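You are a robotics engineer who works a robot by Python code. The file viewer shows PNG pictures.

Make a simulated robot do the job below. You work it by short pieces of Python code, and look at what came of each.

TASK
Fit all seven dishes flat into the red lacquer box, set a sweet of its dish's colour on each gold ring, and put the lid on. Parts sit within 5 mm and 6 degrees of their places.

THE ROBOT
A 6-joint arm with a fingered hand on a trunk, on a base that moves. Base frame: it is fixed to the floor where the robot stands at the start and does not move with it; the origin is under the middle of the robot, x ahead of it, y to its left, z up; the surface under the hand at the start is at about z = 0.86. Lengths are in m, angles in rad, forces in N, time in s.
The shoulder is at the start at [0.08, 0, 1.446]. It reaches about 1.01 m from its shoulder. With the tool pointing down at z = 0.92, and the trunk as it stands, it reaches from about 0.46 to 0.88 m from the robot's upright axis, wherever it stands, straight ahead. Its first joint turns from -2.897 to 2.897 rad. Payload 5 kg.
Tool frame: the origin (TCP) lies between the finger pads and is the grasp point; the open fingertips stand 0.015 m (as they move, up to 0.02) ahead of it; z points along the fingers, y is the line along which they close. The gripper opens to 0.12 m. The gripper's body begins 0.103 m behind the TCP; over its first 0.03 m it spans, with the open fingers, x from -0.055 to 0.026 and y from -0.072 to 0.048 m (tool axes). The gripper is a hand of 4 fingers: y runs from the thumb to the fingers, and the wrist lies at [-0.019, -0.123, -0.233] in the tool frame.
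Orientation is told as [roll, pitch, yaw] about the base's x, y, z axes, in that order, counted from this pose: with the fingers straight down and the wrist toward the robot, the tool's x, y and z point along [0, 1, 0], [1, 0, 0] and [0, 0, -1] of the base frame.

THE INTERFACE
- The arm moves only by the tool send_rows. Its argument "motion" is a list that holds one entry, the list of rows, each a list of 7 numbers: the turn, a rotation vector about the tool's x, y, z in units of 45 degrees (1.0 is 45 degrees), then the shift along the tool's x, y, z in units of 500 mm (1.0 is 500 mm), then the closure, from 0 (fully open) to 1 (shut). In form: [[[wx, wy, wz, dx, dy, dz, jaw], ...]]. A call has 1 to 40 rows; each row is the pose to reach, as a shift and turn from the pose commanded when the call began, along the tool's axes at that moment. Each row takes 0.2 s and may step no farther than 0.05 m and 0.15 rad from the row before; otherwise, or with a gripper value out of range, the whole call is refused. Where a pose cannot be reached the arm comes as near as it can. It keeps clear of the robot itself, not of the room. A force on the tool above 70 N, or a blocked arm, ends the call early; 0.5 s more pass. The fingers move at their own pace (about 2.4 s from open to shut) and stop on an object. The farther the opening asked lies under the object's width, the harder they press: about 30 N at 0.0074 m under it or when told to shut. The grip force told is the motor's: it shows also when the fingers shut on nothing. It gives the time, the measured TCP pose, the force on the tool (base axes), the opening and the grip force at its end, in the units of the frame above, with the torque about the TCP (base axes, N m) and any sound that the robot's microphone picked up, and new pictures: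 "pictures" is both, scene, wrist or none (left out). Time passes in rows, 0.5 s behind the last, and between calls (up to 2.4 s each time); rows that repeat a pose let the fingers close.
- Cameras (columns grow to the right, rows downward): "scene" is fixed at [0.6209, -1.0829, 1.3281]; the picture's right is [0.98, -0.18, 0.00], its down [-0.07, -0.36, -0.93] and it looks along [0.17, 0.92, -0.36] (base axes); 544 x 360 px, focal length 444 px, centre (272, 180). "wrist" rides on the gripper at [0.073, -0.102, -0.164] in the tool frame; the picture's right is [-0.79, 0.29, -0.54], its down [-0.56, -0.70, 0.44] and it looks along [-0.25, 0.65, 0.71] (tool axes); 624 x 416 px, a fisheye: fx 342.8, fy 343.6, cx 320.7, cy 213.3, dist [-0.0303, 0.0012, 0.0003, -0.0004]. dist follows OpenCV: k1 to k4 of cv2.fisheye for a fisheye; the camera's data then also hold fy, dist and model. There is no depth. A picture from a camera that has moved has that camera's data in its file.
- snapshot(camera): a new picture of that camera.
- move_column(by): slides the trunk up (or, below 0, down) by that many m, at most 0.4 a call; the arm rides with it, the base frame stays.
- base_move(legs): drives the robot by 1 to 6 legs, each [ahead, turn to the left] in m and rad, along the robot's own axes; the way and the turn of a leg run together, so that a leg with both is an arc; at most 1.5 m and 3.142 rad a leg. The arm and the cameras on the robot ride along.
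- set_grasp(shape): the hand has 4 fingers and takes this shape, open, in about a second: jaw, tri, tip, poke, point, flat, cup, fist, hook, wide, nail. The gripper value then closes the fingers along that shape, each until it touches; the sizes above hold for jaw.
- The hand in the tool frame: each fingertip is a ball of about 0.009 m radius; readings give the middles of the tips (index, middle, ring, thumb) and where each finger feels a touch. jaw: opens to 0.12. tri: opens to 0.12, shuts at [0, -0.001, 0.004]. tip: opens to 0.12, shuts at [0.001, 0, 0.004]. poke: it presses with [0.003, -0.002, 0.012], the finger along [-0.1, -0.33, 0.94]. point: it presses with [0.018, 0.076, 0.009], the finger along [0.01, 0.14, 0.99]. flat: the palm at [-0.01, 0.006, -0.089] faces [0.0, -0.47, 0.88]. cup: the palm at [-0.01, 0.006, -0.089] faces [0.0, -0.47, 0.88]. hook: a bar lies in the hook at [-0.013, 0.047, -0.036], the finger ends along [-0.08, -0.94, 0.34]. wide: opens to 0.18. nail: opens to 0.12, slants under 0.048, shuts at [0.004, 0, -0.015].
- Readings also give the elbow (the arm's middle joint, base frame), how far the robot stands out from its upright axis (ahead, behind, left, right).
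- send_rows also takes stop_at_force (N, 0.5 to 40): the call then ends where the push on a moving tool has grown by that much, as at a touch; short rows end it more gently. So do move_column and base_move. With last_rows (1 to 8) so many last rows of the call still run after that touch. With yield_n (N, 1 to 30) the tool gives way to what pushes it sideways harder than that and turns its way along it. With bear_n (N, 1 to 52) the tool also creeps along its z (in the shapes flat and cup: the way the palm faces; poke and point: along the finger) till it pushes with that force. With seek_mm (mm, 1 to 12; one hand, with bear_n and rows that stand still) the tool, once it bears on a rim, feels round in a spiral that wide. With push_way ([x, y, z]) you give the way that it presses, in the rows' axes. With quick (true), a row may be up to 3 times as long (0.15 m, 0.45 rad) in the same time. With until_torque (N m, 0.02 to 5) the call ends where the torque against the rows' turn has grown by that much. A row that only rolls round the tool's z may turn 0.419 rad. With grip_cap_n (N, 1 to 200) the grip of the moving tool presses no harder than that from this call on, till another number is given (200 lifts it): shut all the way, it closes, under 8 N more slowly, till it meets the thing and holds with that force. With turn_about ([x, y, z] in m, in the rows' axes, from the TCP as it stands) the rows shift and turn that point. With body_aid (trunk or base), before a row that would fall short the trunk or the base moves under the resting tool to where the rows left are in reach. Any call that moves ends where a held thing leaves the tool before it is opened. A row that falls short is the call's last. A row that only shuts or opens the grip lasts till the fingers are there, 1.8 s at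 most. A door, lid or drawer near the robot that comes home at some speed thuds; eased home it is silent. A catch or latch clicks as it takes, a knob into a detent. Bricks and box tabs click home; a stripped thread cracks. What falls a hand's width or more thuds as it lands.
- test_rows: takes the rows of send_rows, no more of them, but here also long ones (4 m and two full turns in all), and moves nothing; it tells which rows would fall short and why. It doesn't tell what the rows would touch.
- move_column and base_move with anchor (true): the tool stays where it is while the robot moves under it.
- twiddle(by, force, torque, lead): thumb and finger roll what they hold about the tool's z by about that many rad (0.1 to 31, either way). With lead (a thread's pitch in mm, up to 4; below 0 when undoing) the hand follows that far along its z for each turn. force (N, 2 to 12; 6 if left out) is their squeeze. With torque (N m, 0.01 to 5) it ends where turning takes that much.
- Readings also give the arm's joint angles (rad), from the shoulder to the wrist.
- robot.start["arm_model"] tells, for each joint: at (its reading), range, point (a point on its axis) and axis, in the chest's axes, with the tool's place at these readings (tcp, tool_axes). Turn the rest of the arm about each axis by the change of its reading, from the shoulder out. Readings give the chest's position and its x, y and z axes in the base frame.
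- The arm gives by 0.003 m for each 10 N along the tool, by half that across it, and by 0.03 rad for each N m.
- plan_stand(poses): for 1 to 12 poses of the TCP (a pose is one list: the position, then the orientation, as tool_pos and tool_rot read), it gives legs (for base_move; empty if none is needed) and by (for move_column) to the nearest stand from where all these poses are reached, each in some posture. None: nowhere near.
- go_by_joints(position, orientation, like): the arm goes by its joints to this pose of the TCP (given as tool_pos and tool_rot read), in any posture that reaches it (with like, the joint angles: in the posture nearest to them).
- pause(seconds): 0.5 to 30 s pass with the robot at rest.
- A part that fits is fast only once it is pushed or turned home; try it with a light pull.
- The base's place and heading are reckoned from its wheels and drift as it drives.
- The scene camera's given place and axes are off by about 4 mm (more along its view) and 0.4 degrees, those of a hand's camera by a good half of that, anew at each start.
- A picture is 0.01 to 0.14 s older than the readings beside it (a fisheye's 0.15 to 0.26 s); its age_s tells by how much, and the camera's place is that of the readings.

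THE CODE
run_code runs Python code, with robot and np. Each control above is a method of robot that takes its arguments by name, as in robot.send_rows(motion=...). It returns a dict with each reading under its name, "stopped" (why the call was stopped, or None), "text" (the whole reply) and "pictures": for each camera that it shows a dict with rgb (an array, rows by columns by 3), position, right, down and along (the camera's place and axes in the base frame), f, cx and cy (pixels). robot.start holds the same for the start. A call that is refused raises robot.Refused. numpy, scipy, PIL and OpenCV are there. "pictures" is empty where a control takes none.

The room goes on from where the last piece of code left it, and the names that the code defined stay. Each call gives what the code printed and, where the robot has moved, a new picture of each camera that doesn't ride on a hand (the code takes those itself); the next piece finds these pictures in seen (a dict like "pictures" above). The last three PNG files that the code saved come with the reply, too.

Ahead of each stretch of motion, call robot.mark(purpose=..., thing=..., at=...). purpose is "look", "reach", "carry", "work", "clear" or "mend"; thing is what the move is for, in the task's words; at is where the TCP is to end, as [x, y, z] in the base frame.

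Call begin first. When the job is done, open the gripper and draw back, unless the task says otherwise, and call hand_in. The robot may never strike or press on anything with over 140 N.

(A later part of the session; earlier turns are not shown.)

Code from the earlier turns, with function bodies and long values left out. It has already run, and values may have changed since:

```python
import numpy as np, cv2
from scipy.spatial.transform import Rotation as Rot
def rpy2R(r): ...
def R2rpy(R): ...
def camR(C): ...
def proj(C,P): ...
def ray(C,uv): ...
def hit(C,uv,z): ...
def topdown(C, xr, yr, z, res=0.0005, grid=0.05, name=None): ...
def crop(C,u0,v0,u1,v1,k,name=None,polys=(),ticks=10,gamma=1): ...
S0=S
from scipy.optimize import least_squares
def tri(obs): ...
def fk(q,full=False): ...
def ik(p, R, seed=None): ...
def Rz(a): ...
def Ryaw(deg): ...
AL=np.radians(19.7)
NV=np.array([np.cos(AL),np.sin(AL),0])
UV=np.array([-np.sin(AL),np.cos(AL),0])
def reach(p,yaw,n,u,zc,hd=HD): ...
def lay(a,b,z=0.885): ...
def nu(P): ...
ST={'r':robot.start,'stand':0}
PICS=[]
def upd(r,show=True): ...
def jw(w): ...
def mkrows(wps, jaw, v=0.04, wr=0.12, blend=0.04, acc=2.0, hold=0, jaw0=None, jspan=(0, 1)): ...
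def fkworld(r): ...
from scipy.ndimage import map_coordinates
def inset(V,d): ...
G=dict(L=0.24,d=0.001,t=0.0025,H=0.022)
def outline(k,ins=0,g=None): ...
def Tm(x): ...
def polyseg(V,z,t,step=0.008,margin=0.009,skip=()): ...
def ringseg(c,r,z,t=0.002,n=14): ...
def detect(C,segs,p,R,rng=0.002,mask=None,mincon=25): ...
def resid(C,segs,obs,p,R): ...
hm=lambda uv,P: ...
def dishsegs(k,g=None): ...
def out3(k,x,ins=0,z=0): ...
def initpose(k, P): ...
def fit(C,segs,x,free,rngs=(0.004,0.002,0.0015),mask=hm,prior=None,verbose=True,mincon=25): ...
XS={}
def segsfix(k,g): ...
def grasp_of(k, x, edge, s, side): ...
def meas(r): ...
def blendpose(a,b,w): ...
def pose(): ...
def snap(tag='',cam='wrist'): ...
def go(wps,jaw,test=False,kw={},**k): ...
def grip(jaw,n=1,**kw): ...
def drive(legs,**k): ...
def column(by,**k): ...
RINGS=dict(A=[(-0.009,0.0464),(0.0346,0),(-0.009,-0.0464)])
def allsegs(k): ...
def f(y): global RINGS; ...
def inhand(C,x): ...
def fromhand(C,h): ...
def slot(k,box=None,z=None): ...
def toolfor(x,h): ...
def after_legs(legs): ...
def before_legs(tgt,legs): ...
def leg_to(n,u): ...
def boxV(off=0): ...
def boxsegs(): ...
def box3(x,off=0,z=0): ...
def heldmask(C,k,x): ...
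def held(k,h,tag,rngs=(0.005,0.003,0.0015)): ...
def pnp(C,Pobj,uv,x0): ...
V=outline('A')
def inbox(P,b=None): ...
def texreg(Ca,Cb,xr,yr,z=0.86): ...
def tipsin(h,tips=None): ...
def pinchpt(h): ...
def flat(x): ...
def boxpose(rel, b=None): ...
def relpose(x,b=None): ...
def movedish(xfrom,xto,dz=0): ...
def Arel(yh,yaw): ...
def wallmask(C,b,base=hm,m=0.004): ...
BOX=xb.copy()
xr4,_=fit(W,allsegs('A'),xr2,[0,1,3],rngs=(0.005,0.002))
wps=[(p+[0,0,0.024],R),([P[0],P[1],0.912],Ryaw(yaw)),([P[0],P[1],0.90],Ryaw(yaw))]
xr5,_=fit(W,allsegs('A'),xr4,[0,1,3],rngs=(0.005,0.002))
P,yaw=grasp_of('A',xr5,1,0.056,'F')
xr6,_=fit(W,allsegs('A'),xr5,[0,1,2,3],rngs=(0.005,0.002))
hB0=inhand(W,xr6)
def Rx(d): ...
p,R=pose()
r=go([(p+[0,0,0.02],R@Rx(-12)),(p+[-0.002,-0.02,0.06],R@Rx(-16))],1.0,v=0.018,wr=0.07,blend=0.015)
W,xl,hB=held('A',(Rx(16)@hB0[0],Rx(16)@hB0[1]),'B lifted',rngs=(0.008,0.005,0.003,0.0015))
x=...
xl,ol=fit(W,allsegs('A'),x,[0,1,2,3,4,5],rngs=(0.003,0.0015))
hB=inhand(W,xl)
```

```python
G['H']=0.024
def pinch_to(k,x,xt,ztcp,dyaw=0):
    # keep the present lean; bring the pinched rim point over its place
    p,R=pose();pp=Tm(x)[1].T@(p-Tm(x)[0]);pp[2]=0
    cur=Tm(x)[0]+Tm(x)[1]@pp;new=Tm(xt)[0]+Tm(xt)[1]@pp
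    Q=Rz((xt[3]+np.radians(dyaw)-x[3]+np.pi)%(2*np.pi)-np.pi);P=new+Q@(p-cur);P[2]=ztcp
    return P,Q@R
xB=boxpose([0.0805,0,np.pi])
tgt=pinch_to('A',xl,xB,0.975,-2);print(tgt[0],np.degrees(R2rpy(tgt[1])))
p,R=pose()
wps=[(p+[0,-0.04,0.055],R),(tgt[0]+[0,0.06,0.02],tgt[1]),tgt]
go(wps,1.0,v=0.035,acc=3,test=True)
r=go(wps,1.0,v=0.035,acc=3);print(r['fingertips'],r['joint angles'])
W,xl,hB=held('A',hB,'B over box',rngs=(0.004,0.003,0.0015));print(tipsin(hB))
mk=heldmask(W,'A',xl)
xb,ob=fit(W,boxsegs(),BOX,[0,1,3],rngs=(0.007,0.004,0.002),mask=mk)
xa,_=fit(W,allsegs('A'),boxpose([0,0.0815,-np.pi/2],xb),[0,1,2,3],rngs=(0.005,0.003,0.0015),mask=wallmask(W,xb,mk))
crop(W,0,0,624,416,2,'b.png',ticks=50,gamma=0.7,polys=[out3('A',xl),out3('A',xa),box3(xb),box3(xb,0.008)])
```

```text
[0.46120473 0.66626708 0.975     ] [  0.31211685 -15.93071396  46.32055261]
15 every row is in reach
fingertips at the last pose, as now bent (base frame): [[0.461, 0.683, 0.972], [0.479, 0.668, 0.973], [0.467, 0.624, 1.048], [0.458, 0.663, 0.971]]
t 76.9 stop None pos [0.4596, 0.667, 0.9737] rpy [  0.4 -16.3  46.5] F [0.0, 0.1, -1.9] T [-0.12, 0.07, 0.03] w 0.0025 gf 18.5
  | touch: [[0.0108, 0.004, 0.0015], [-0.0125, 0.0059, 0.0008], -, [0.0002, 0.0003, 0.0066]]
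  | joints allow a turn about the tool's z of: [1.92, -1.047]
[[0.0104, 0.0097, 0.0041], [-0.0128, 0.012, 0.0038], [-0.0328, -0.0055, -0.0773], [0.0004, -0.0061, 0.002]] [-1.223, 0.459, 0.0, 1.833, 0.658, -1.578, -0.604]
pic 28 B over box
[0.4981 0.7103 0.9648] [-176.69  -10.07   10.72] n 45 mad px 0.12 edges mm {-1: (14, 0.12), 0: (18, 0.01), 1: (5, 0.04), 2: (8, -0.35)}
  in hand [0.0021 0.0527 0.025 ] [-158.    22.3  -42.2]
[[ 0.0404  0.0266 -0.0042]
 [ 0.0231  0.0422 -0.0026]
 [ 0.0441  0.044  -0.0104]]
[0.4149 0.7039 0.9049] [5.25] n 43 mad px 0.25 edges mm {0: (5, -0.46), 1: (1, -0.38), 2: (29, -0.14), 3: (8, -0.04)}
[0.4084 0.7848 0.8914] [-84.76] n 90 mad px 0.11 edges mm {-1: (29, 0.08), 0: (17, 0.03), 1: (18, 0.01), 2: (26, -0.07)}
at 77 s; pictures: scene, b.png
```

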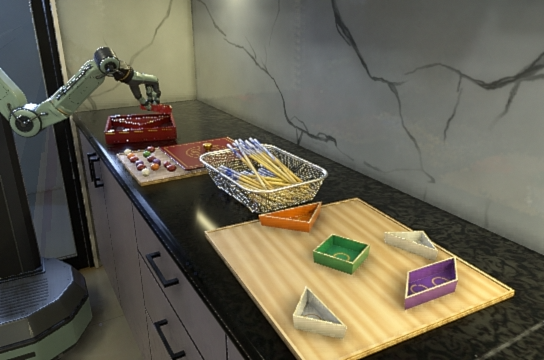

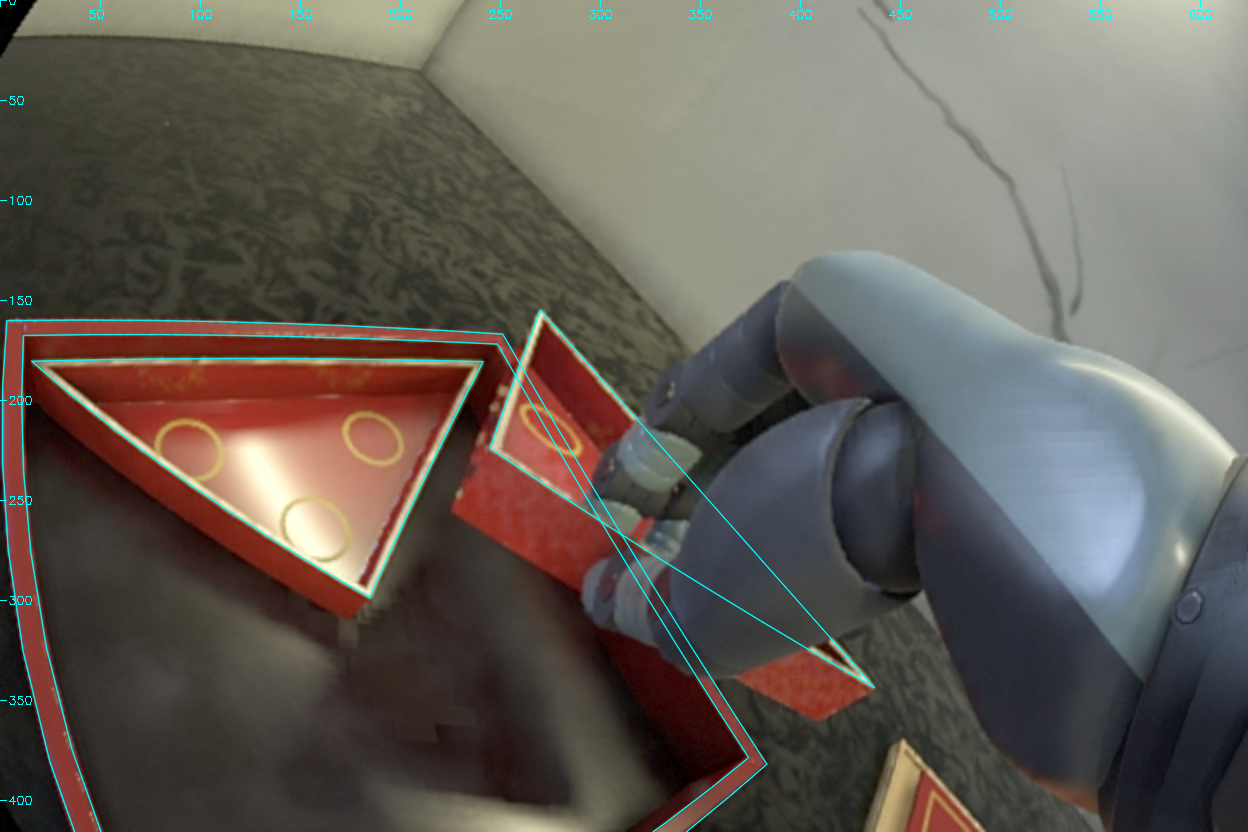

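```python
PLACED={}  # name -> (model, rel x,y,yaw)
G['dz']=0.0135
def comp(b,rel):  # box pose (6) and dish rel -> p,R
    p,R=Tm(b);return p+R@[rel[0],rel[1],-G['dz']],R@Rz(rel[2])
def boxsegs2():
    base=boxsegs();return base
def scenefit(views,placed,freegeo=False,freed=None,iters=(0.003,0.002,0.0015),verbose=True):
    # views: list of [C, boxpose6, mask]
    names=list(placed);freed=names if freed is None else freed
    placed={k:(v[0],np.array(v[1],float)) for k,v in placed.items()}
    for rng in iters:
        D=[];bs=boxsegs();Li0=G['Li']
        for C,b,mk in views:
            o={'box':detect(C,bs,*Tm(b),rng,mk,15)}
            for k in names: o[k]=detect(C,allsegs(placed[k][0]),*comp(b,placed[k][1]),rng,wallmask(C,b,mk),12)
            D.append(o)
        SG={k:allsegs(placed[k][0]) for k in names}
        def unpack(y):
            bb=[y[6*i:6*i+6] for i in range(len(views))];j=6*len(views);pl=dict(placed)
            for k in freed: pl[k]=(placed[k][0],y[j:j+3]);j+=3
            if freegeo: G['Li'],G['dz']=y[j:j+2]
            return bb,pl
        def f(y,parts=False):
            bb,pl=unpack(y);out=[];dl=(G['Li']-Li0)/2
            b2=[(s[0]+s[2]*dl,)+s[1:] for s in bs]
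            for (C,_,_),b,o in zip(views,bb,D):
                out.append(resid(C,b2,o['box'],*Tm(b))*0.7)
                for k in names: out.append(resid(C,SG[k],o[k],*comp(b,pl[k][1])))
                out.append(np.r_[b[4:6]/0.004*0.25,(b[2]-0.9055)/0.0015*0.25])
            for k in freed: out.append((pl[k][1]-placed[k][1])*[30,30,2])
            return out if parts else np.concatenate(out)
        y0=np.concatenate([v[1] for v in views]+[placed[k][1] for k in freed]+([[G['Li'],G['dz']]] if freegeo else []))
        r=least_squares(f,y0,loss='soft_l1',f_scale=0.25,x_scale=0.001);bb,placed=unpack(r.x)
        for v,b in zip(views,bb): v[1]=np.array(b)
    if verbose:
        for v,o in zip(views,D): print('box',np.round(v[1][:3],4),np.round(np.degrees(v[1][3:]),2),{k:len(x) for k,x in o.items()})
        for k in names: print(' ',k,np.round(placed[k][1][:2]*1e3,1),round(np.degrees(placed[k][1][2]),2))
        print('  mad',round(float(np.median(abs(r.fun))),3),'Li %.4f dz %.4f'%(G['Li'],G['dz']))
    return [v[1] for v in views],placed
PLACED={'A':('A',relpose(xa,xb))}
views=[[PICS[20],np.r_[BOX,0,0],hm],[W,np.r_[xb,0,0],mk]]
bb,PLACED=scenefit(views,PLACED,freegeo=True)
def rel3(k,rel):
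    V=outline(k);return np.array(rel[:2])+V@Rz(rel[2])[:2,:2].T
print(np.round(rel3(*PLACED['A'])*1e3,1))
print(np.round(inbox(out3('A',xl,0,-G['H']),bb[1])*1e3,1));print(np.round(inbox(out3('A',xl),bb[1])*1e3,1))
crop(W,0,140,300,330,5,'b.png',ticks=50,gamma=0.7,polys=[box3(bb[1]),box3(bb[1],0.008),box3(bb[1],0,-G['dz']-G['H'])])
```

```text
box [0.4167 0.706  0.9074] [ 5.95  0.13 -0.01] {'box': 26, 'A': 60}
box [0.4146 0.7039 0.9048] [5.27 0.08 0.16] {'box': 44, 'A': 92}
  A [ 1.4 81. ] -89.93
  mad 0.089 Li 0.2404 dz 0.0135
[[-116.2  119.9]
 [   1.5    2.4]
 [ 118.9  120.1]]
[[ 119.2  109.    10.2]
 [   1.8   -1.1   52.1]
 [ 114.9 -122.9   48.8]]
[[ 123.9  112.8   33.4]
 [   6.5    2.7   75.3]
 [ 119.7 -119.1   72.1]]
at 77 s; pictures: b.png
```

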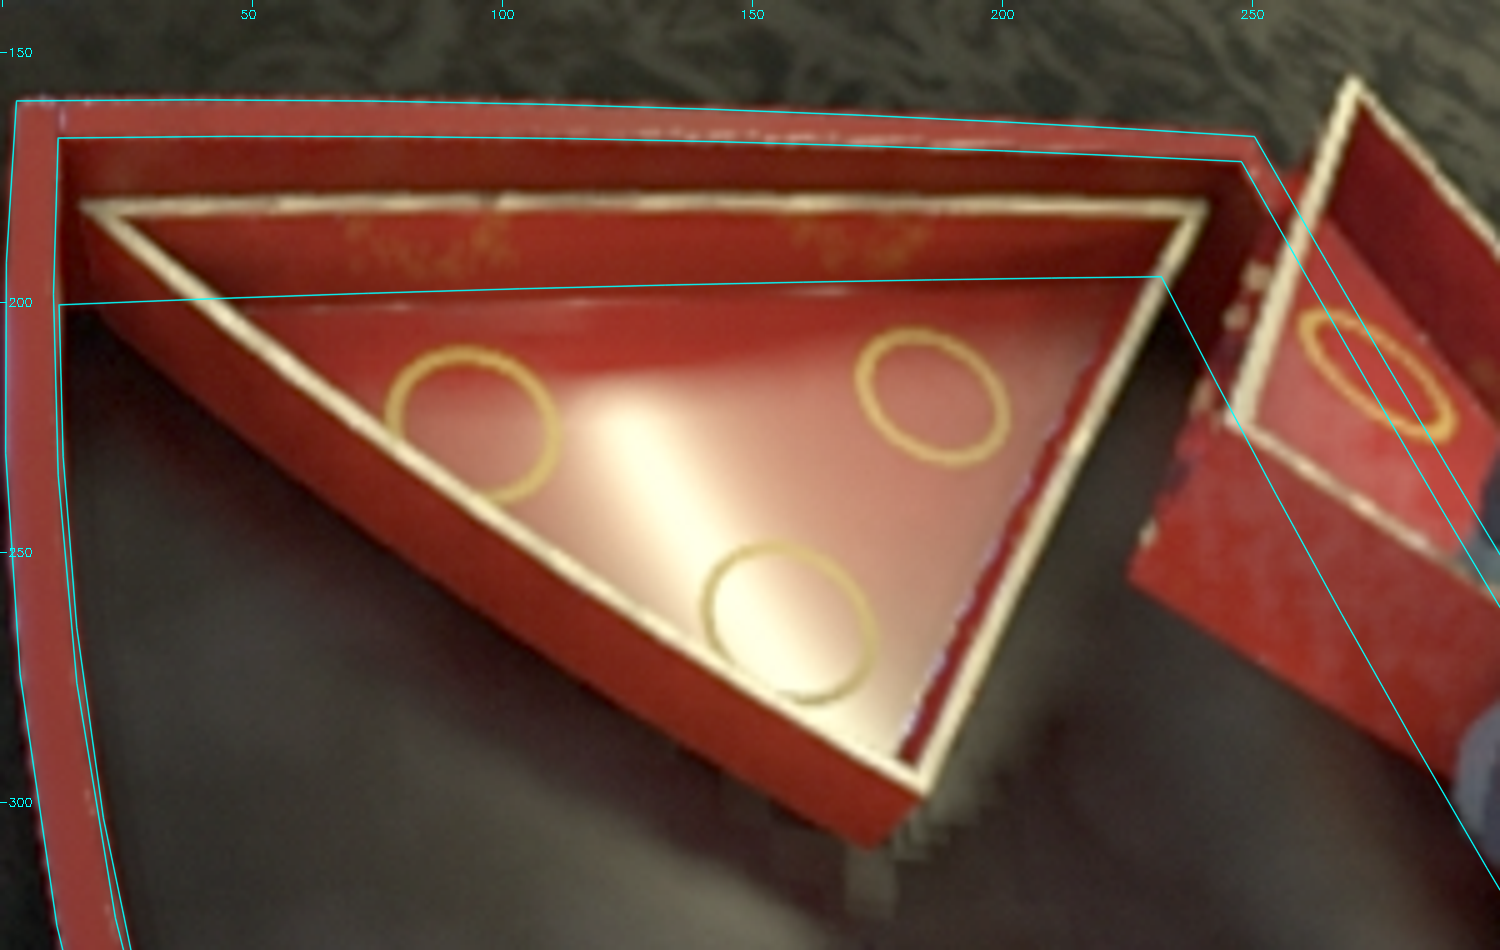

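```python
BOX=bb[1][:4].copy();B6=bb[1].copy()
def slotpose(rel,b6,lift=0):
    p,R=comp(b6,rel);return p+R[:,2]*lift,R
def toolfor2(pr,h): Rt=pr[1]@h[1].T;return pr[0]-Rt@h[0],Rt
relB=np.array([0.0812-0.0016,-0.0008,np.pi])
tgt=toolfor2(slotpose(relB,B6,0.047),hB);print(tgt[0],np.degrees(R2rpy(tgt[1])))
fin=toolfor2(slotpose(relB,B6,0.0),hB)
go([tgt,fin],1.0,v=0.012,wr=0.06,test=True)
r=go([tgt],1.0,v=0.012,wr=0.06);print(r['fingertips'],r['joint angles'],r['elbow'])
def look(k,h,tag,freed=(),rngs=(0.004,0.003,0.0015),iters=(0.005,0.003,0.0015),show=True):
    global B6,PLACED
    W,xl,h=held(k,h,tag,rngs=rngs);print('  tips',tipsin(h).tolist())
    mk=heldmask(W,k,xl)
    bb,PLACED=scenefit([[W,B6.copy(),mk]],PLACED,freed=list(freed),iters=iters);B6=bb[0]
    print('  bottom',np.round(inbox(out3(k,xl,0,-G['H']),B6)*1e3,1).tolist());print('  rim',np.round(inbox(out3(k,xl),B6)*1e3,1).tolist())
    p,R=Tm(xl);pb,Rb=Tm(B6);rel=Rb.T@(p-pb);Rr=Rb.T@R
    print('  rel',np.round(rel*1e3,1),np.round(np.degrees(Rot.from_matrix(Rr).as_euler('zyx')),2))
    if show: crop(W,0,0,624,416,2,'b.png',ticks=50,gamma=0.7,polys=[out3(k,xl),box3(B6)]+[placed3(n) for n in PLACED])
    return W,xl,h
def placed3(n,b=None):
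    p,R=comp(B6 if b is None else b,PLACED[n][1]);V=outline(PLACED[n][0]);return p+np.c_[V,np.zeros(len(V))]@R.T
W,xl,hB=look('A',hB,'B low')
```

```text
[0.45714373 0.66547773 0.93256307] [ -0.42227207 -30.84435944  48.77219118]
10 every row is in reach
fingertips at the last pose, as now bent (base frame): [[0.457, 0.68, 0.886], [0.475, 0.666, 0.889], [0.453, 0.61, 0.951], [0.455, 0.662, 0.881]]
t 78.5 stop None pos [0.4565, 0.6668, 0.9315] rpy [ -0.4 -30.4  48.9] F [-1.0, 0.5, -1.7] T [-0.15, 0.06, 0.02] w 0.0026 gf 18.3
  | touch: [[0.0107, 0.0044, 0.0027], [-0.0116, 0.0062, 0.0011], -, [0.0001, -0.0007, 0.0057]]
  | joints allow a turn about the tool's z of: [2.443, -1.396]
[[0.0104, 0.0097, 0.0041], [-0.0128, 0.012, 0.0038], [-0.0328, -0.0055, -0.0773], [0.0004, -0.0061, 0.002]] [-1.147, 0.297, 0.0, 1.784, 0.916, -1.3, -0.853] [0.0067, 0.5254, 0.9364]
pic 29 B low
[0.495  0.712  0.9362] [-1.7486e+02 -4.6000e-01 -1.3000e-01] n 45 mad px 0.10 edges mm {-1: (14, -0.04), 0: (18, 0.04), 1: (5, 0.03), 2: (8, -0.29)}
  in hand [0.0018 0.0536 0.0271] [-157.6   21.9  -42.2]
  tips [[0.0418, 0.0277, -0.0028], [0.0246, 0.0433, -0.0014], [0.0456, 0.0451, -0.0092]]
box [0.4153 0.7059 0.9028] [ 5.84  0.54 -0.43] {'box': 45, 'A': 90}
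  A [ 1.4 81. ] -89.93
  mad 0.129 Li 0.2404 dz 0.0135
  bottom [[120.4, 114.9, 6.5], [1.4, -1.2, 9.3], [117.6, -120.2, 10.5]]
  rim [[120.6, 115.3, 30.5], [1.6, -0.8, 33.3], [117.7, -119.8, 34.5]]
  rel [80.2 -1.8 32.7] [179.31   0.4   -0.96]
at 79 s; pictures: scene, b.png
```

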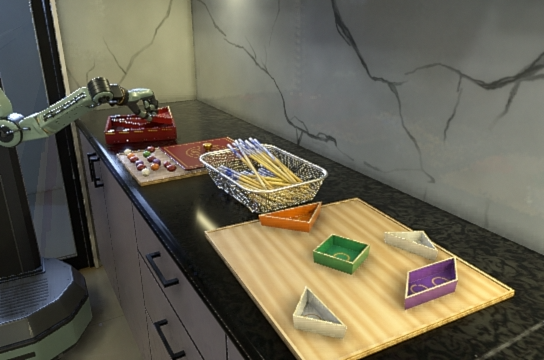

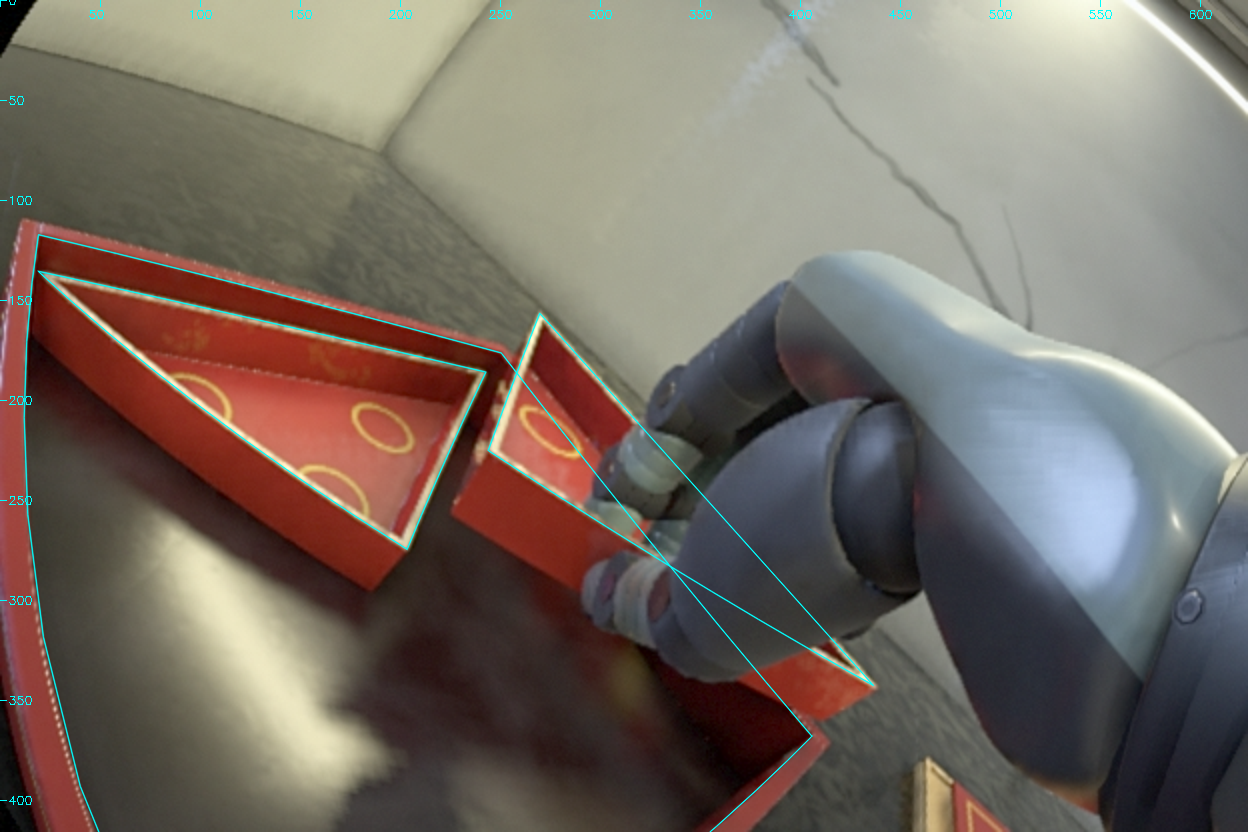

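```python
p,R=pose();Rb=Rz(B6[3])
a=movedish(xl,xl[:4]+np.r_[Rb@[0.0004,0.0013,0],np.radians(0.5)])
Rl=a[1]@Rx(-1.0)
wps=[(a[0]+[0,0,-0.003],Rl),(a[0]+[0,0,-0.046],Rl)]
r=go(wps,1.0,v=0.005,wr=0.05,blend=0.002,acc=1,kw=dict(stop_at_force=5));print(r['fingertips'])
W,xl,hB2=look('A',hB,'B down')
```

```text
t 81.0 stop None pos [0.4593, 0.6655, 0.8876] rpy [ -0.5 -31.5  49.4] F [-0.1, 0.7, -1.1] T [-0.09, 0.02, 0.02] w 0.0027 gf 17.9
  | touch: [[0.0114, 0.0048, 0.0015], [-0.0124, 0.0063, 0.0012], -, [-0.0006, -0.0003, 0.0064]]
  | joints allow a turn about the tool's z of: [2.618, -1.571]
[[0.0104, 0.0097, 0.0041], [-0.0128, 0.012, 0.0038], [-0.0328, -0.0055, -0.0773], [0.0004, -0.0061, 0.002]]
pic 30 B down
[0.4937 0.7114 0.8932] [-173.9    -0.78   -2.45] n 46 mad px 0.11 edges mm {-1: (16, -0.06), 0: (18, 0.04), 1: (5, 0.06), 2: (7, -0.3)}
  in hand [0.0027 0.052  0.0246] [-156.7   20.6  -43.2]
  tips [[0.0395, 0.0263, -0.0036], [0.0223, 0.042, -0.003], [0.0436, 0.0435, -0.0102]]
box [0.4155 0.7062 0.9017] [5.36 0.17 0.04] {'box': 57, 'A': 57}
  A [ 1.4 81. ] -89.93
  mad 0.112 Li 0.2404 dz 0.0135
  bottom [[116.8, 115.4, -33.3], [0.8, -3.7, -35.6], [119.8, -119.7, -28.3]]
  rim [[115.8, 115.9, -9.3], [-0.2, -3.2, -11.7], [118.8, -119.2, -4.3]]
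  rel [78.3 -2.1 -8.4] [-179.28   -2.39   -1.18]
at 81 s; pictures: scene, b.png
```

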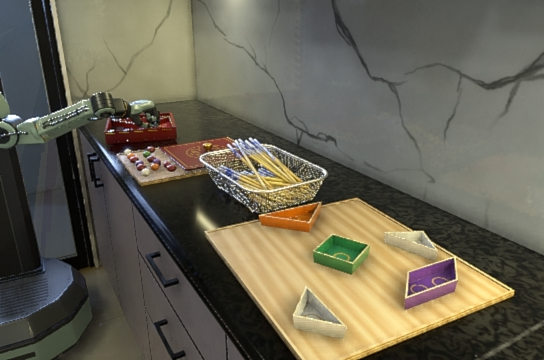

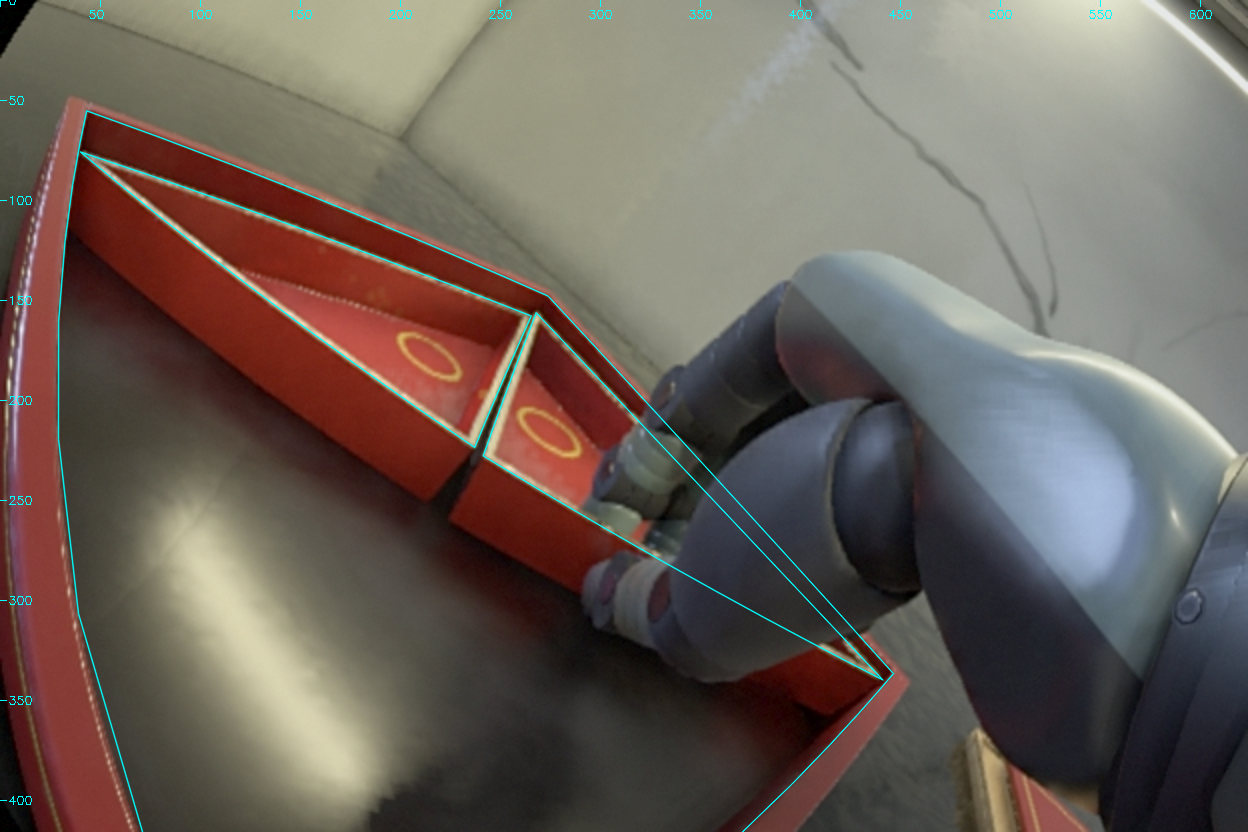

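```python
p,R=pose();Rb=Rz(B6[3]);yaw=np.degrees(R2rpy(R)[2])
c=p+R@[0,0.003,0.003]+Rb@[0.0012,0.0018,-0.0055]
wps=[(c-R@[0,0.003,0.003],R),(c-Ryaw(yaw-0.5)@[0,0.003,0.003],Ryaw(yaw-0.5))]
r=go(wps,1.0,v=0.004,wr=0.09,blend=0.002,acc=1,kw=dict(stop_at_force=9));print(r['fingertips'])
W,xl,hB2=look('A',hB0,'B flat',rngs=(0.006,0.004,0.003,0.0015))
```

```text
t 83.3 stop None pos [0.4612, 0.6687, 0.8866] rpy [-0.1 -0.5 48.7] F [0.2, 0.5, 2.7] T [0.03, -0.01, -0.01] w 0.0027 gf 18.0
  | touch: [[0.0098, 0.0022, 0.0041], [-0.0135, 0.0019, 0.0027], -, [-0.0004, -0.0009, 0.0031]]
  | joints allow a turn about the tool's z of: [2.094, -1.222]
[[0.0103, 0.0083, 0.0045], [-0.0121, 0.0095, 0.0017], [-0.0328, -0.0055, -0.0773], [-0.0012, -0.0082, 0.0032]]
pic 31 B flat
[0.4943 0.7096 0.8892] [-174.57   -0.57    0.4 ] n 52 mad px 0.11 edges mm {-1: (19, 0.05), 0: (18, 0.08), 1: (7, 0.05), 2: (8, -0.26)}
  in hand [ 0.0017  0.0527 -0.0038] [-179.3    0.7  -46.6]
  tips [[0.0381, 0.0242, -0.009], [0.0218, 0.0397, -0.0062], [0.0422, 0.0439, -0.008]]
box [0.4144 0.7036 0.9036] [ 5.41 -0.52  0.7 ] {'box': 54, 'A': 76}
  A [ 1.4 81. ] -89.93
  mad 0.146 Li 0.2404 dz 0.0135
  bottom [[119.4, 116.1, -37.4], [1.8, -1.5, -37.8], [119.5, -119.0, -37.1]]
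  rim [[119.3, 116.2, -13.4], [1.7, -1.4, -13.8], [119.3, -119.0, -13.1]]
  rel [ 80.3  -1.4 -13.4] [-1.7998e+02 -2.9000e-01 -8.0000e-02]
at 83 s; pictures: scene, b.png
```

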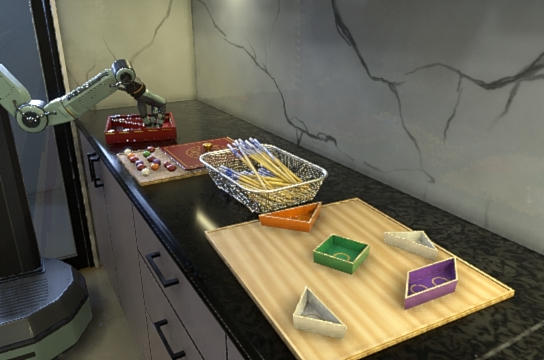

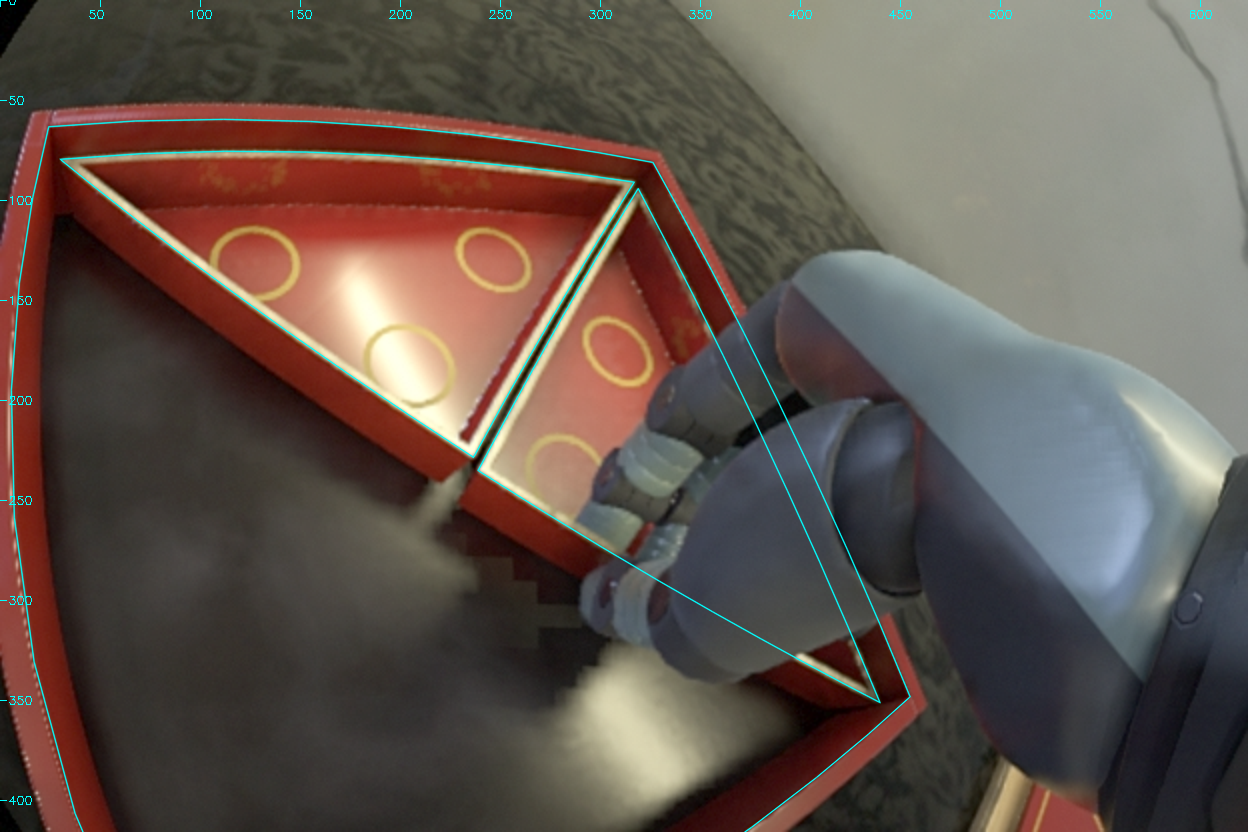

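```python
p,R=pose();Rb=Rz(B6[3])
r=go([(p+Rb@[0.001,0.002,0.0008],R)],1.0,v=0.004)
robot.mark(purpose='clear',thing='second large red dish',at=[0.45,0.65,0.99])
grip(jw(0.022),1)
# basket rim from earlier pictures
def line_planes(obs,z): return [np.round(hit(C,np.array(uv,float),z)[:,:2],3).tolist() for C,uv in obs]
obs=[(S0,[(275,189),(295,185.5),(315,181)]),(PICS[2],[(285,143),(325,140.5),(360,136)]),(PICS[3],[(350,140),(370,141),(390,141)]),(PICS[1],[(400,360),(401,350)])]
for z in (0.91,0.92,0.93,0.94): print(z,line_planes(obs,z))
print(out3('M',XS['M']+[-0.008,-0.006,0,0]))
crop(PICS[2],200,60,420,260,6,'a.png')
```

```text
t 84.2 stop None pos [0.4613, 0.669, 0.8865] rpy [-0.1 -0.4 48.6] F [-2.3, -3.4, 3.5] T [0.03, -0.01, -0.01] w 0.0027 gf 17.4
  | touch: [[0.0104, 0.0003, 0.0044], [-0.0121, 0.0019, 0.0029], -, [-0.0004, -0.0021, 0.0027]]
  | joints allow a turn about the tool's z of: [2.094, -1.571]
t 86.7 stop None pos [0.4615, 0.6685, 0.8879] rpy [-0.1 -0.2 48.8] F [-0.7, -0.7, 0.9] T [0.0, 0.02, 0.02] w 0.0225 gf 0.1
  | mean force: [-0.23, -0.07, 0.03]
  | touch: [[0.0152, 0.0204, 0.0145], -, -, -]
  | joints allow a turn about the tool's z of: [2.094, -1.222]
tips [[0.0123, 0.0202, 0.0044], [-0.0109, 0.0197, 0.0041], [-0.0332, -0.0079, -0.0655], [0.0005, -0.0221, 0.0038]]
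0.91 [[[0.812, -0.093], [0.866, -0.08], [0.923, -0.059]], [[0.802, -0.144], [0.859, -0.121], [0.923, -0.091]], [[0.811, -0.139], [0.838, -0.131], [0.869, -0.119]], [[0.78, -0.198], [0.796, -0.196]]]
0.92 [[[0.807, -0.117], [0.86, -0.104], [0.916, -0.084]], [[0.796, -0.153], [0.851, -0.131], [0.912, -0.103]], [[0.801, -0.15], [0.826, -0.142], [0.856, -0.132]], [[0.775, -0.189], [0.79, -0.187]]]
0.93 [[[0.803, -0.141], [0.854, -0.128], [0.909, -0.108]], [[0.79, -0.163], [0.842, -0.142], [0.901, -0.114]], [[0.791, -0.161], [0.815, -0.154], [0.843, -0.144]], [[0.77, -0.18], [0.785, -0.178]]]
0.94 [[[0.798, -0.164], [0.848, -0.152], [0.901, -0.133]], [[0.783, -0.172], [0.834, -0.152], [0.89, -0.126]], [[0.781, -0.172], [0.803, -0.165], [0.829, -0.156]], [[0.764, -0.171], [0.779, -0.169]]]
[[ 0.74925424 -0.19230993  0.889     ]
 [ 0.85151927 -0.24829304  0.889     ]
 [ 0.90750238 -0.14602801  0.889     ]]
at 87 s; pictures: scene, a.png
```

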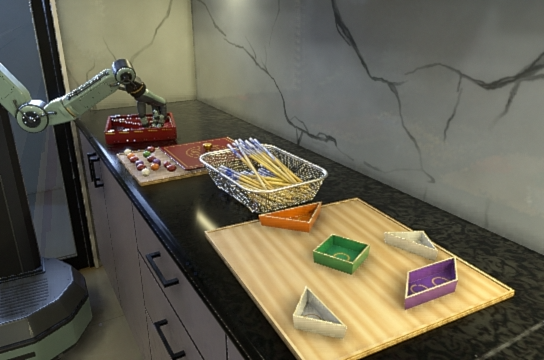

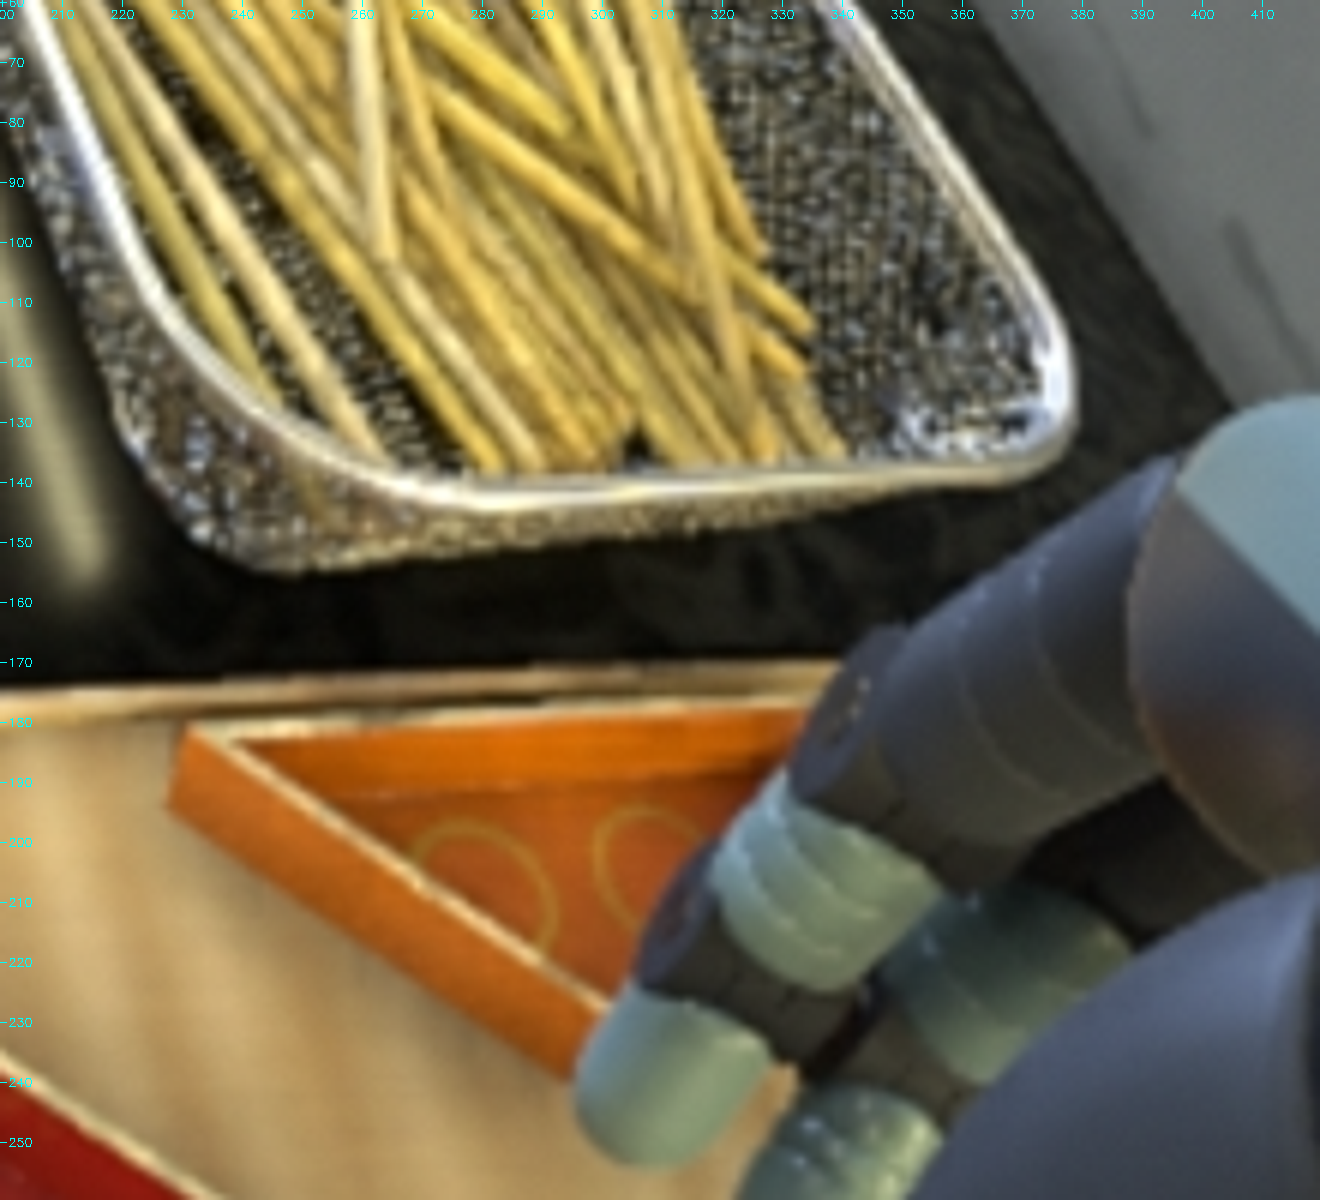

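```python
def margin(poses,n,u,hd,zc=None):
    zc=ST['r']['chest position'][2] if zc is None else zc
    c=NV*n+UV*u+[0,0,zc];Rb=Rz(hd);out=[]
    for p,R in poses:
        q,e=ik(Rb.T@(np.array(p)-c),Rb.T@R)
        out.append('%s(el%.2f j5%.2f j6%.1f)'%('ok' if e<1e-3 else 'NO',q[3],q[5],q[6]))
    return ' '.join(out)
def lookbox(tag,freed=None,iters=(0.005,0.003,0.0015),show=True):
    global B6,PLACED
    W=snap(tag);bb,PLACED=scenefit([[W,B6.copy(),hm]],PLACED,freed=freed,iters=iters);B6=bb[0]
    if show: crop(W,0,0,624,416,2,'b.png',ticks=50,gamma=0.7,polys=[box3(B6)]+[placed3(n) for n in PLACED])
    return W
XW={k:XS[k]+[-0.008,-0.006,0.002,0] for k in XS}
P,yaw=grasp_of('M',XW['M'],0,0.1131-0.036,'F');print(P,yaw)
hov=(np.array([P[0]+0.025,P[1]-0.04,1.02]),Ryaw(yaw))
legs=leg_to(0.07,-0.36);p0,h0_,p1,h1_=after_legs(legs);print(legs,np.degrees(h1_-AL))
print(margin([hov,(P-[0,0,0.005],Ryaw(yaw))],0.07,-0.36,h1_))
pre=before_legs(hov,legs);print(pre[0])
p,R=pose()
robot.mark(purpose='reach',thing='orange dish',at=[float(P[0]),float(P[1]),0.886])
r=go([(p+[0,0,0.06],R),pre],jw(0.022))
PLACED['B']=('A',np.array([0.081,0,np.pi]))
W=lookbox('after B')
```

```text
[ 0.82013101 -0.22968507  0.891     ] 61.302309807922136
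[[1.0020461650617867, 0.12364005274754415]] -85.3242910008923
ok(el1.56 j5-1.91 j6-0.7) ok(el1.53 j5-1.67 j6-0.8)
[0.48958128 0.58476672 1.02      ]
t 88.4 stop None pos [0.4898, 0.588, 1.0191] rpy [ 0.1 -0.1 54. ] F [0.7, -0.1, -0.6] T [0.0, 0.04, -0.02] w 0.0229 gf 0.2
  | joints allow a turn about the tool's z of: [1.92, -0.349]
pic 32 after B
box [0.4145 0.702  0.9079] [5.41 0.02 0.14] {'box': 98, 'A': 95, 'B': 87}
  A [ 1.2 80.9] -89.88
  B [80.1 -1.5] 180.3
  mad 0.085 Li 0.2404 dz 0.0135
at 88 s; pictures: scene, b.png
```

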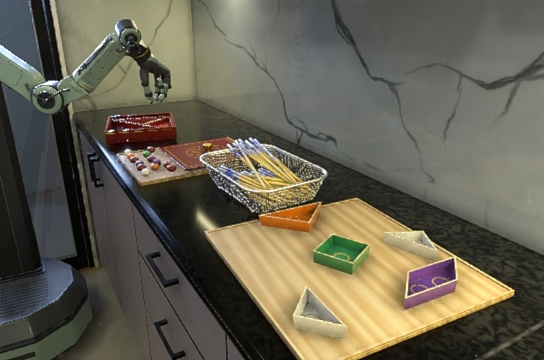

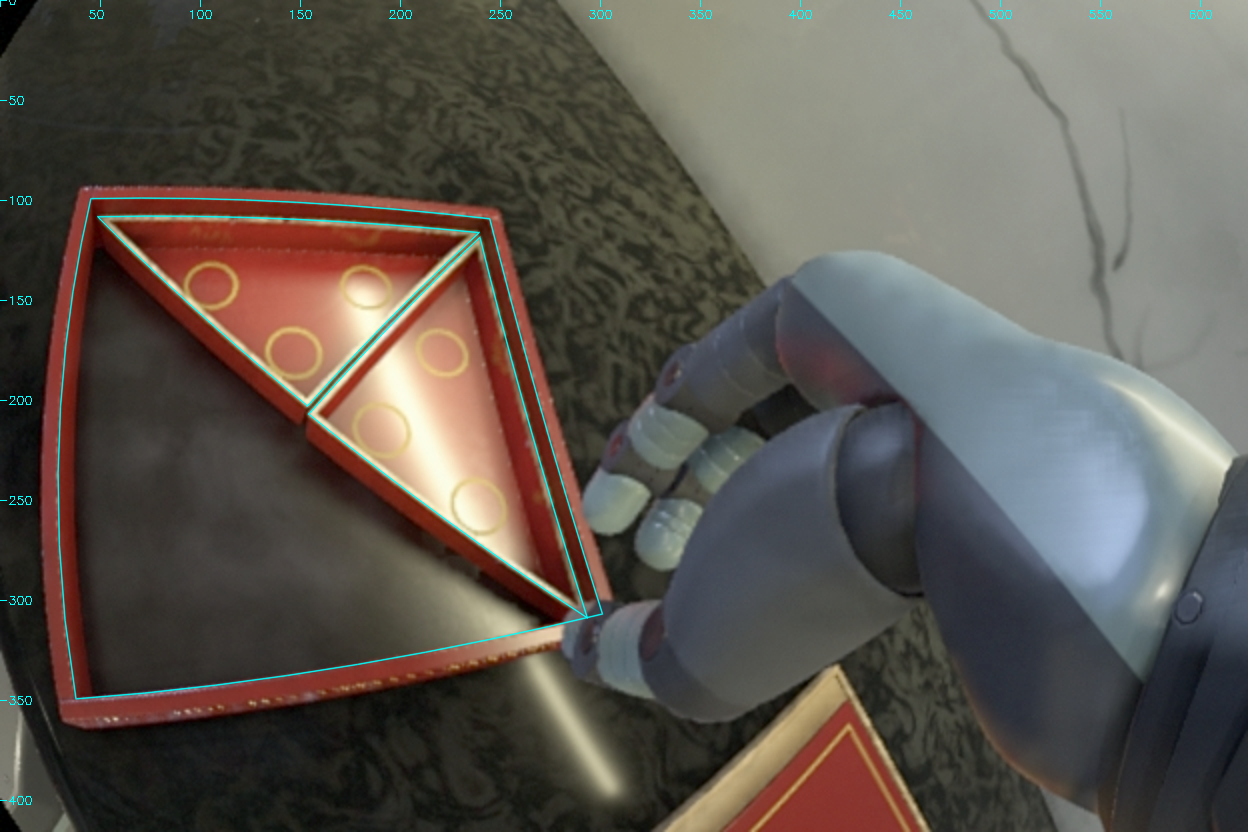

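```python
r=drive(legs)
W=snap('hover M')
def findflat(C,k,x,span=0.012,mask=hm,mincon=25):
    # coarse search in xy, then fit
    sg=dishsegs(k);img=C['rgb'].astype(float)[...,:2].mean(2);best=None
    c=np.array([s[0] for s in sg]);n=np.array([s[2] for s in sg])
    for da in np.radians([-1.5,0,1.5]):
        p,R=Tm([x[0],x[1],x[2],x[3]+da]);P0=p+c@R.T;N=n@R.T
        ok=np.array([not mask(uv,P) for uv,P in zip(proj(C,P0),P0)])
        for dx in np.arange(-span,span+1e-9,0.001):
            for dy in np.arange(-span,span+1e-9,0.001):
                P=P0[ok]+[dx,dy,0];v=[]
                for o in (0,-0.003,0.003):
                    uv=proj(C,P+N[ok]*o);v.append(map_coordinates(img,[uv[:,1],uv[:,0]],order=1,mode='nearest'))
                sc=np.clip(np.minimum(v[0]-v[1],v[0]-v[2]),-30,40).sum()
                if best is None or sc>best[0]: best=(sc,dx,dy,da)
    x=np.array(x)+[best[1],best[2],0,best[3]]
    return fit(C,allsegs(k),x,[0,1,3],rngs=(0.003,0.002,0.0015),mask=mask,mincon=mincon)[0]
xm=findflat(W,'M',XW['M']);xm2,_=fit(W,dishsegs('M'),xm,[0,1,2,3],rngs=(0.0015,))
crop(W,100,50,500,416,3,'b.png',ticks=50,polys=[out3('M',xm)])
```

```text
t 93.9 stop None pos [0.8345, -0.2752, 1.0176] rpy [ 0.1  0.1 60.4] F [1.2, 0.1, -0.1] T [0.04, 0.03, 0.01] w 0.0229 gf 0.0
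base n,u,head [ 0.0585 -0.3585] -86.22 q [-1.157, 0.759, 0.0, 1.564, 0.588, -1.908, -0.738]
pic 33 hover M
[ 0.8446 -0.1947  0.891 ] [-28.92] n 30 mad px 0.10 edges mm {0: (1, 0.2), 1: (11, -0.02), 2: (18, 0.06)}
[ 0.8442 -0.1951  0.8916] [-28.92] n 30 mad px 0.09 edges mm {0: (1, -0.0), 1: (11, -0.01), 2: (18, 0.03)}
at 94 s; pictures: scene, b.png
```

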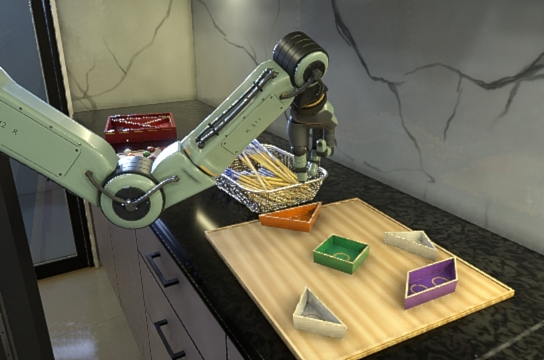

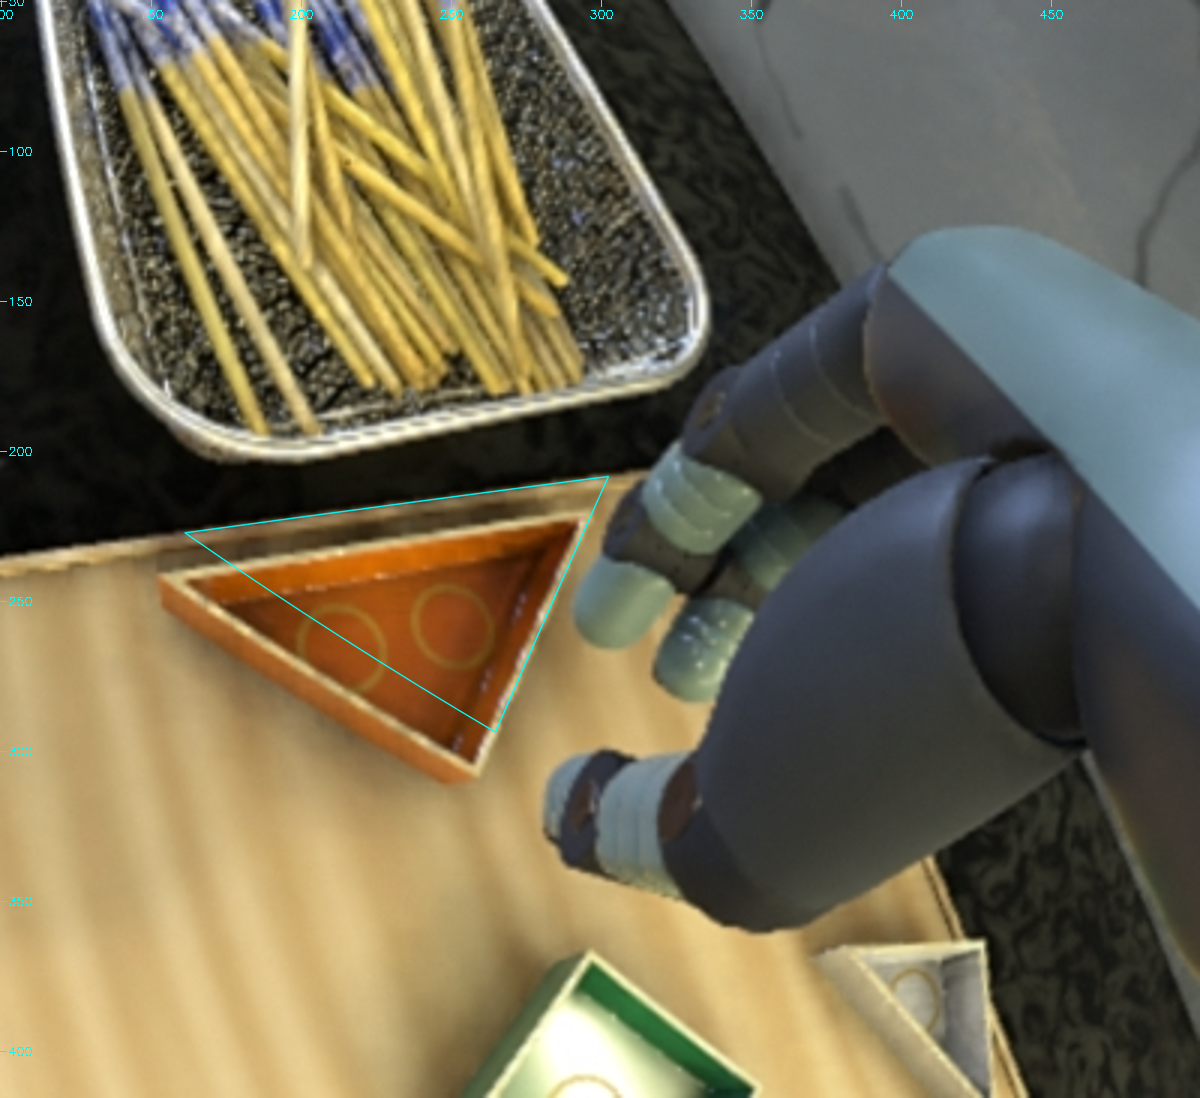

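```python
x=initpose('M',hit(W,np.array([(152.5,241.5),(258.5,309),(297,219)]),0.891))
xm,_=fit(W,dishsegs('M'),x,[0,1,2,3],rngs=(0.003,0.002,0.0015))
def ringfit(C,k,x,uvs,mincon=8):
    p,R=Tm(x);out=[]
    for uv in uvs:
        c=hit(C,np.array(uv,float),x[2]-G['D']);sg=ringseg((0,0),G['rr'],0,n=20)
        xx,o=fit(C,sg,[c[0],c[1],c[2],0],[0,1],rngs=(0.003,0.002),mincon=mincon,verbose=False)
        out.append(np.round(R.T@(xx[:3]-p),4)[:2]);print('ring',out[-1],len(o))
    return out
RINGS['M']=ringfit(W,'M',xm,[(213,266),(250,258.5)])
print(outline('M'))
print('basket',hit(W,np.array([(200,203.),(260,193),(315,182)]),0.938))
print(out3('M',xm))
OFF=xm[:2]-XS['M'][:2];print('offset to scene',OFF)
P,yaw=grasp_of('M',xm,0,0.1131-0.035,'F');print(P,yaw)
```

```text
[ 0.8368 -0.2093  0.8903] [-28.87] n 42 mad px 0.09 edges mm {0: (12, -0.01), 1: (12, 0.0), 2: (18, -0.01)}
ring [-0.015  -0.0151] 18
ring [0.0155 0.0154] 20
[[-0.07758579 -0.039     ]
 [ 0.039      -0.039     ]
 [ 0.039       0.07758579]]
basket [[ 0.78367124 -0.18680588  0.938     ]
 [ 0.84051567 -0.16647901  0.938     ]
 [ 0.90489909 -0.14050754  0.938     ]]
[[ 0.75005092 -0.20601566  0.8903035 ]
 [ 0.85214255 -0.26231436  0.8903035 ]
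 [ 0.90844126 -0.16022273  0.8903035 ]]
offset to scene [-0.00721314 -0.01997375]
[ 0.8216876  -0.24409243  0.8903035 ] 61.125344464456376
at 94 s; pictures: none, as the robot has not moved
```

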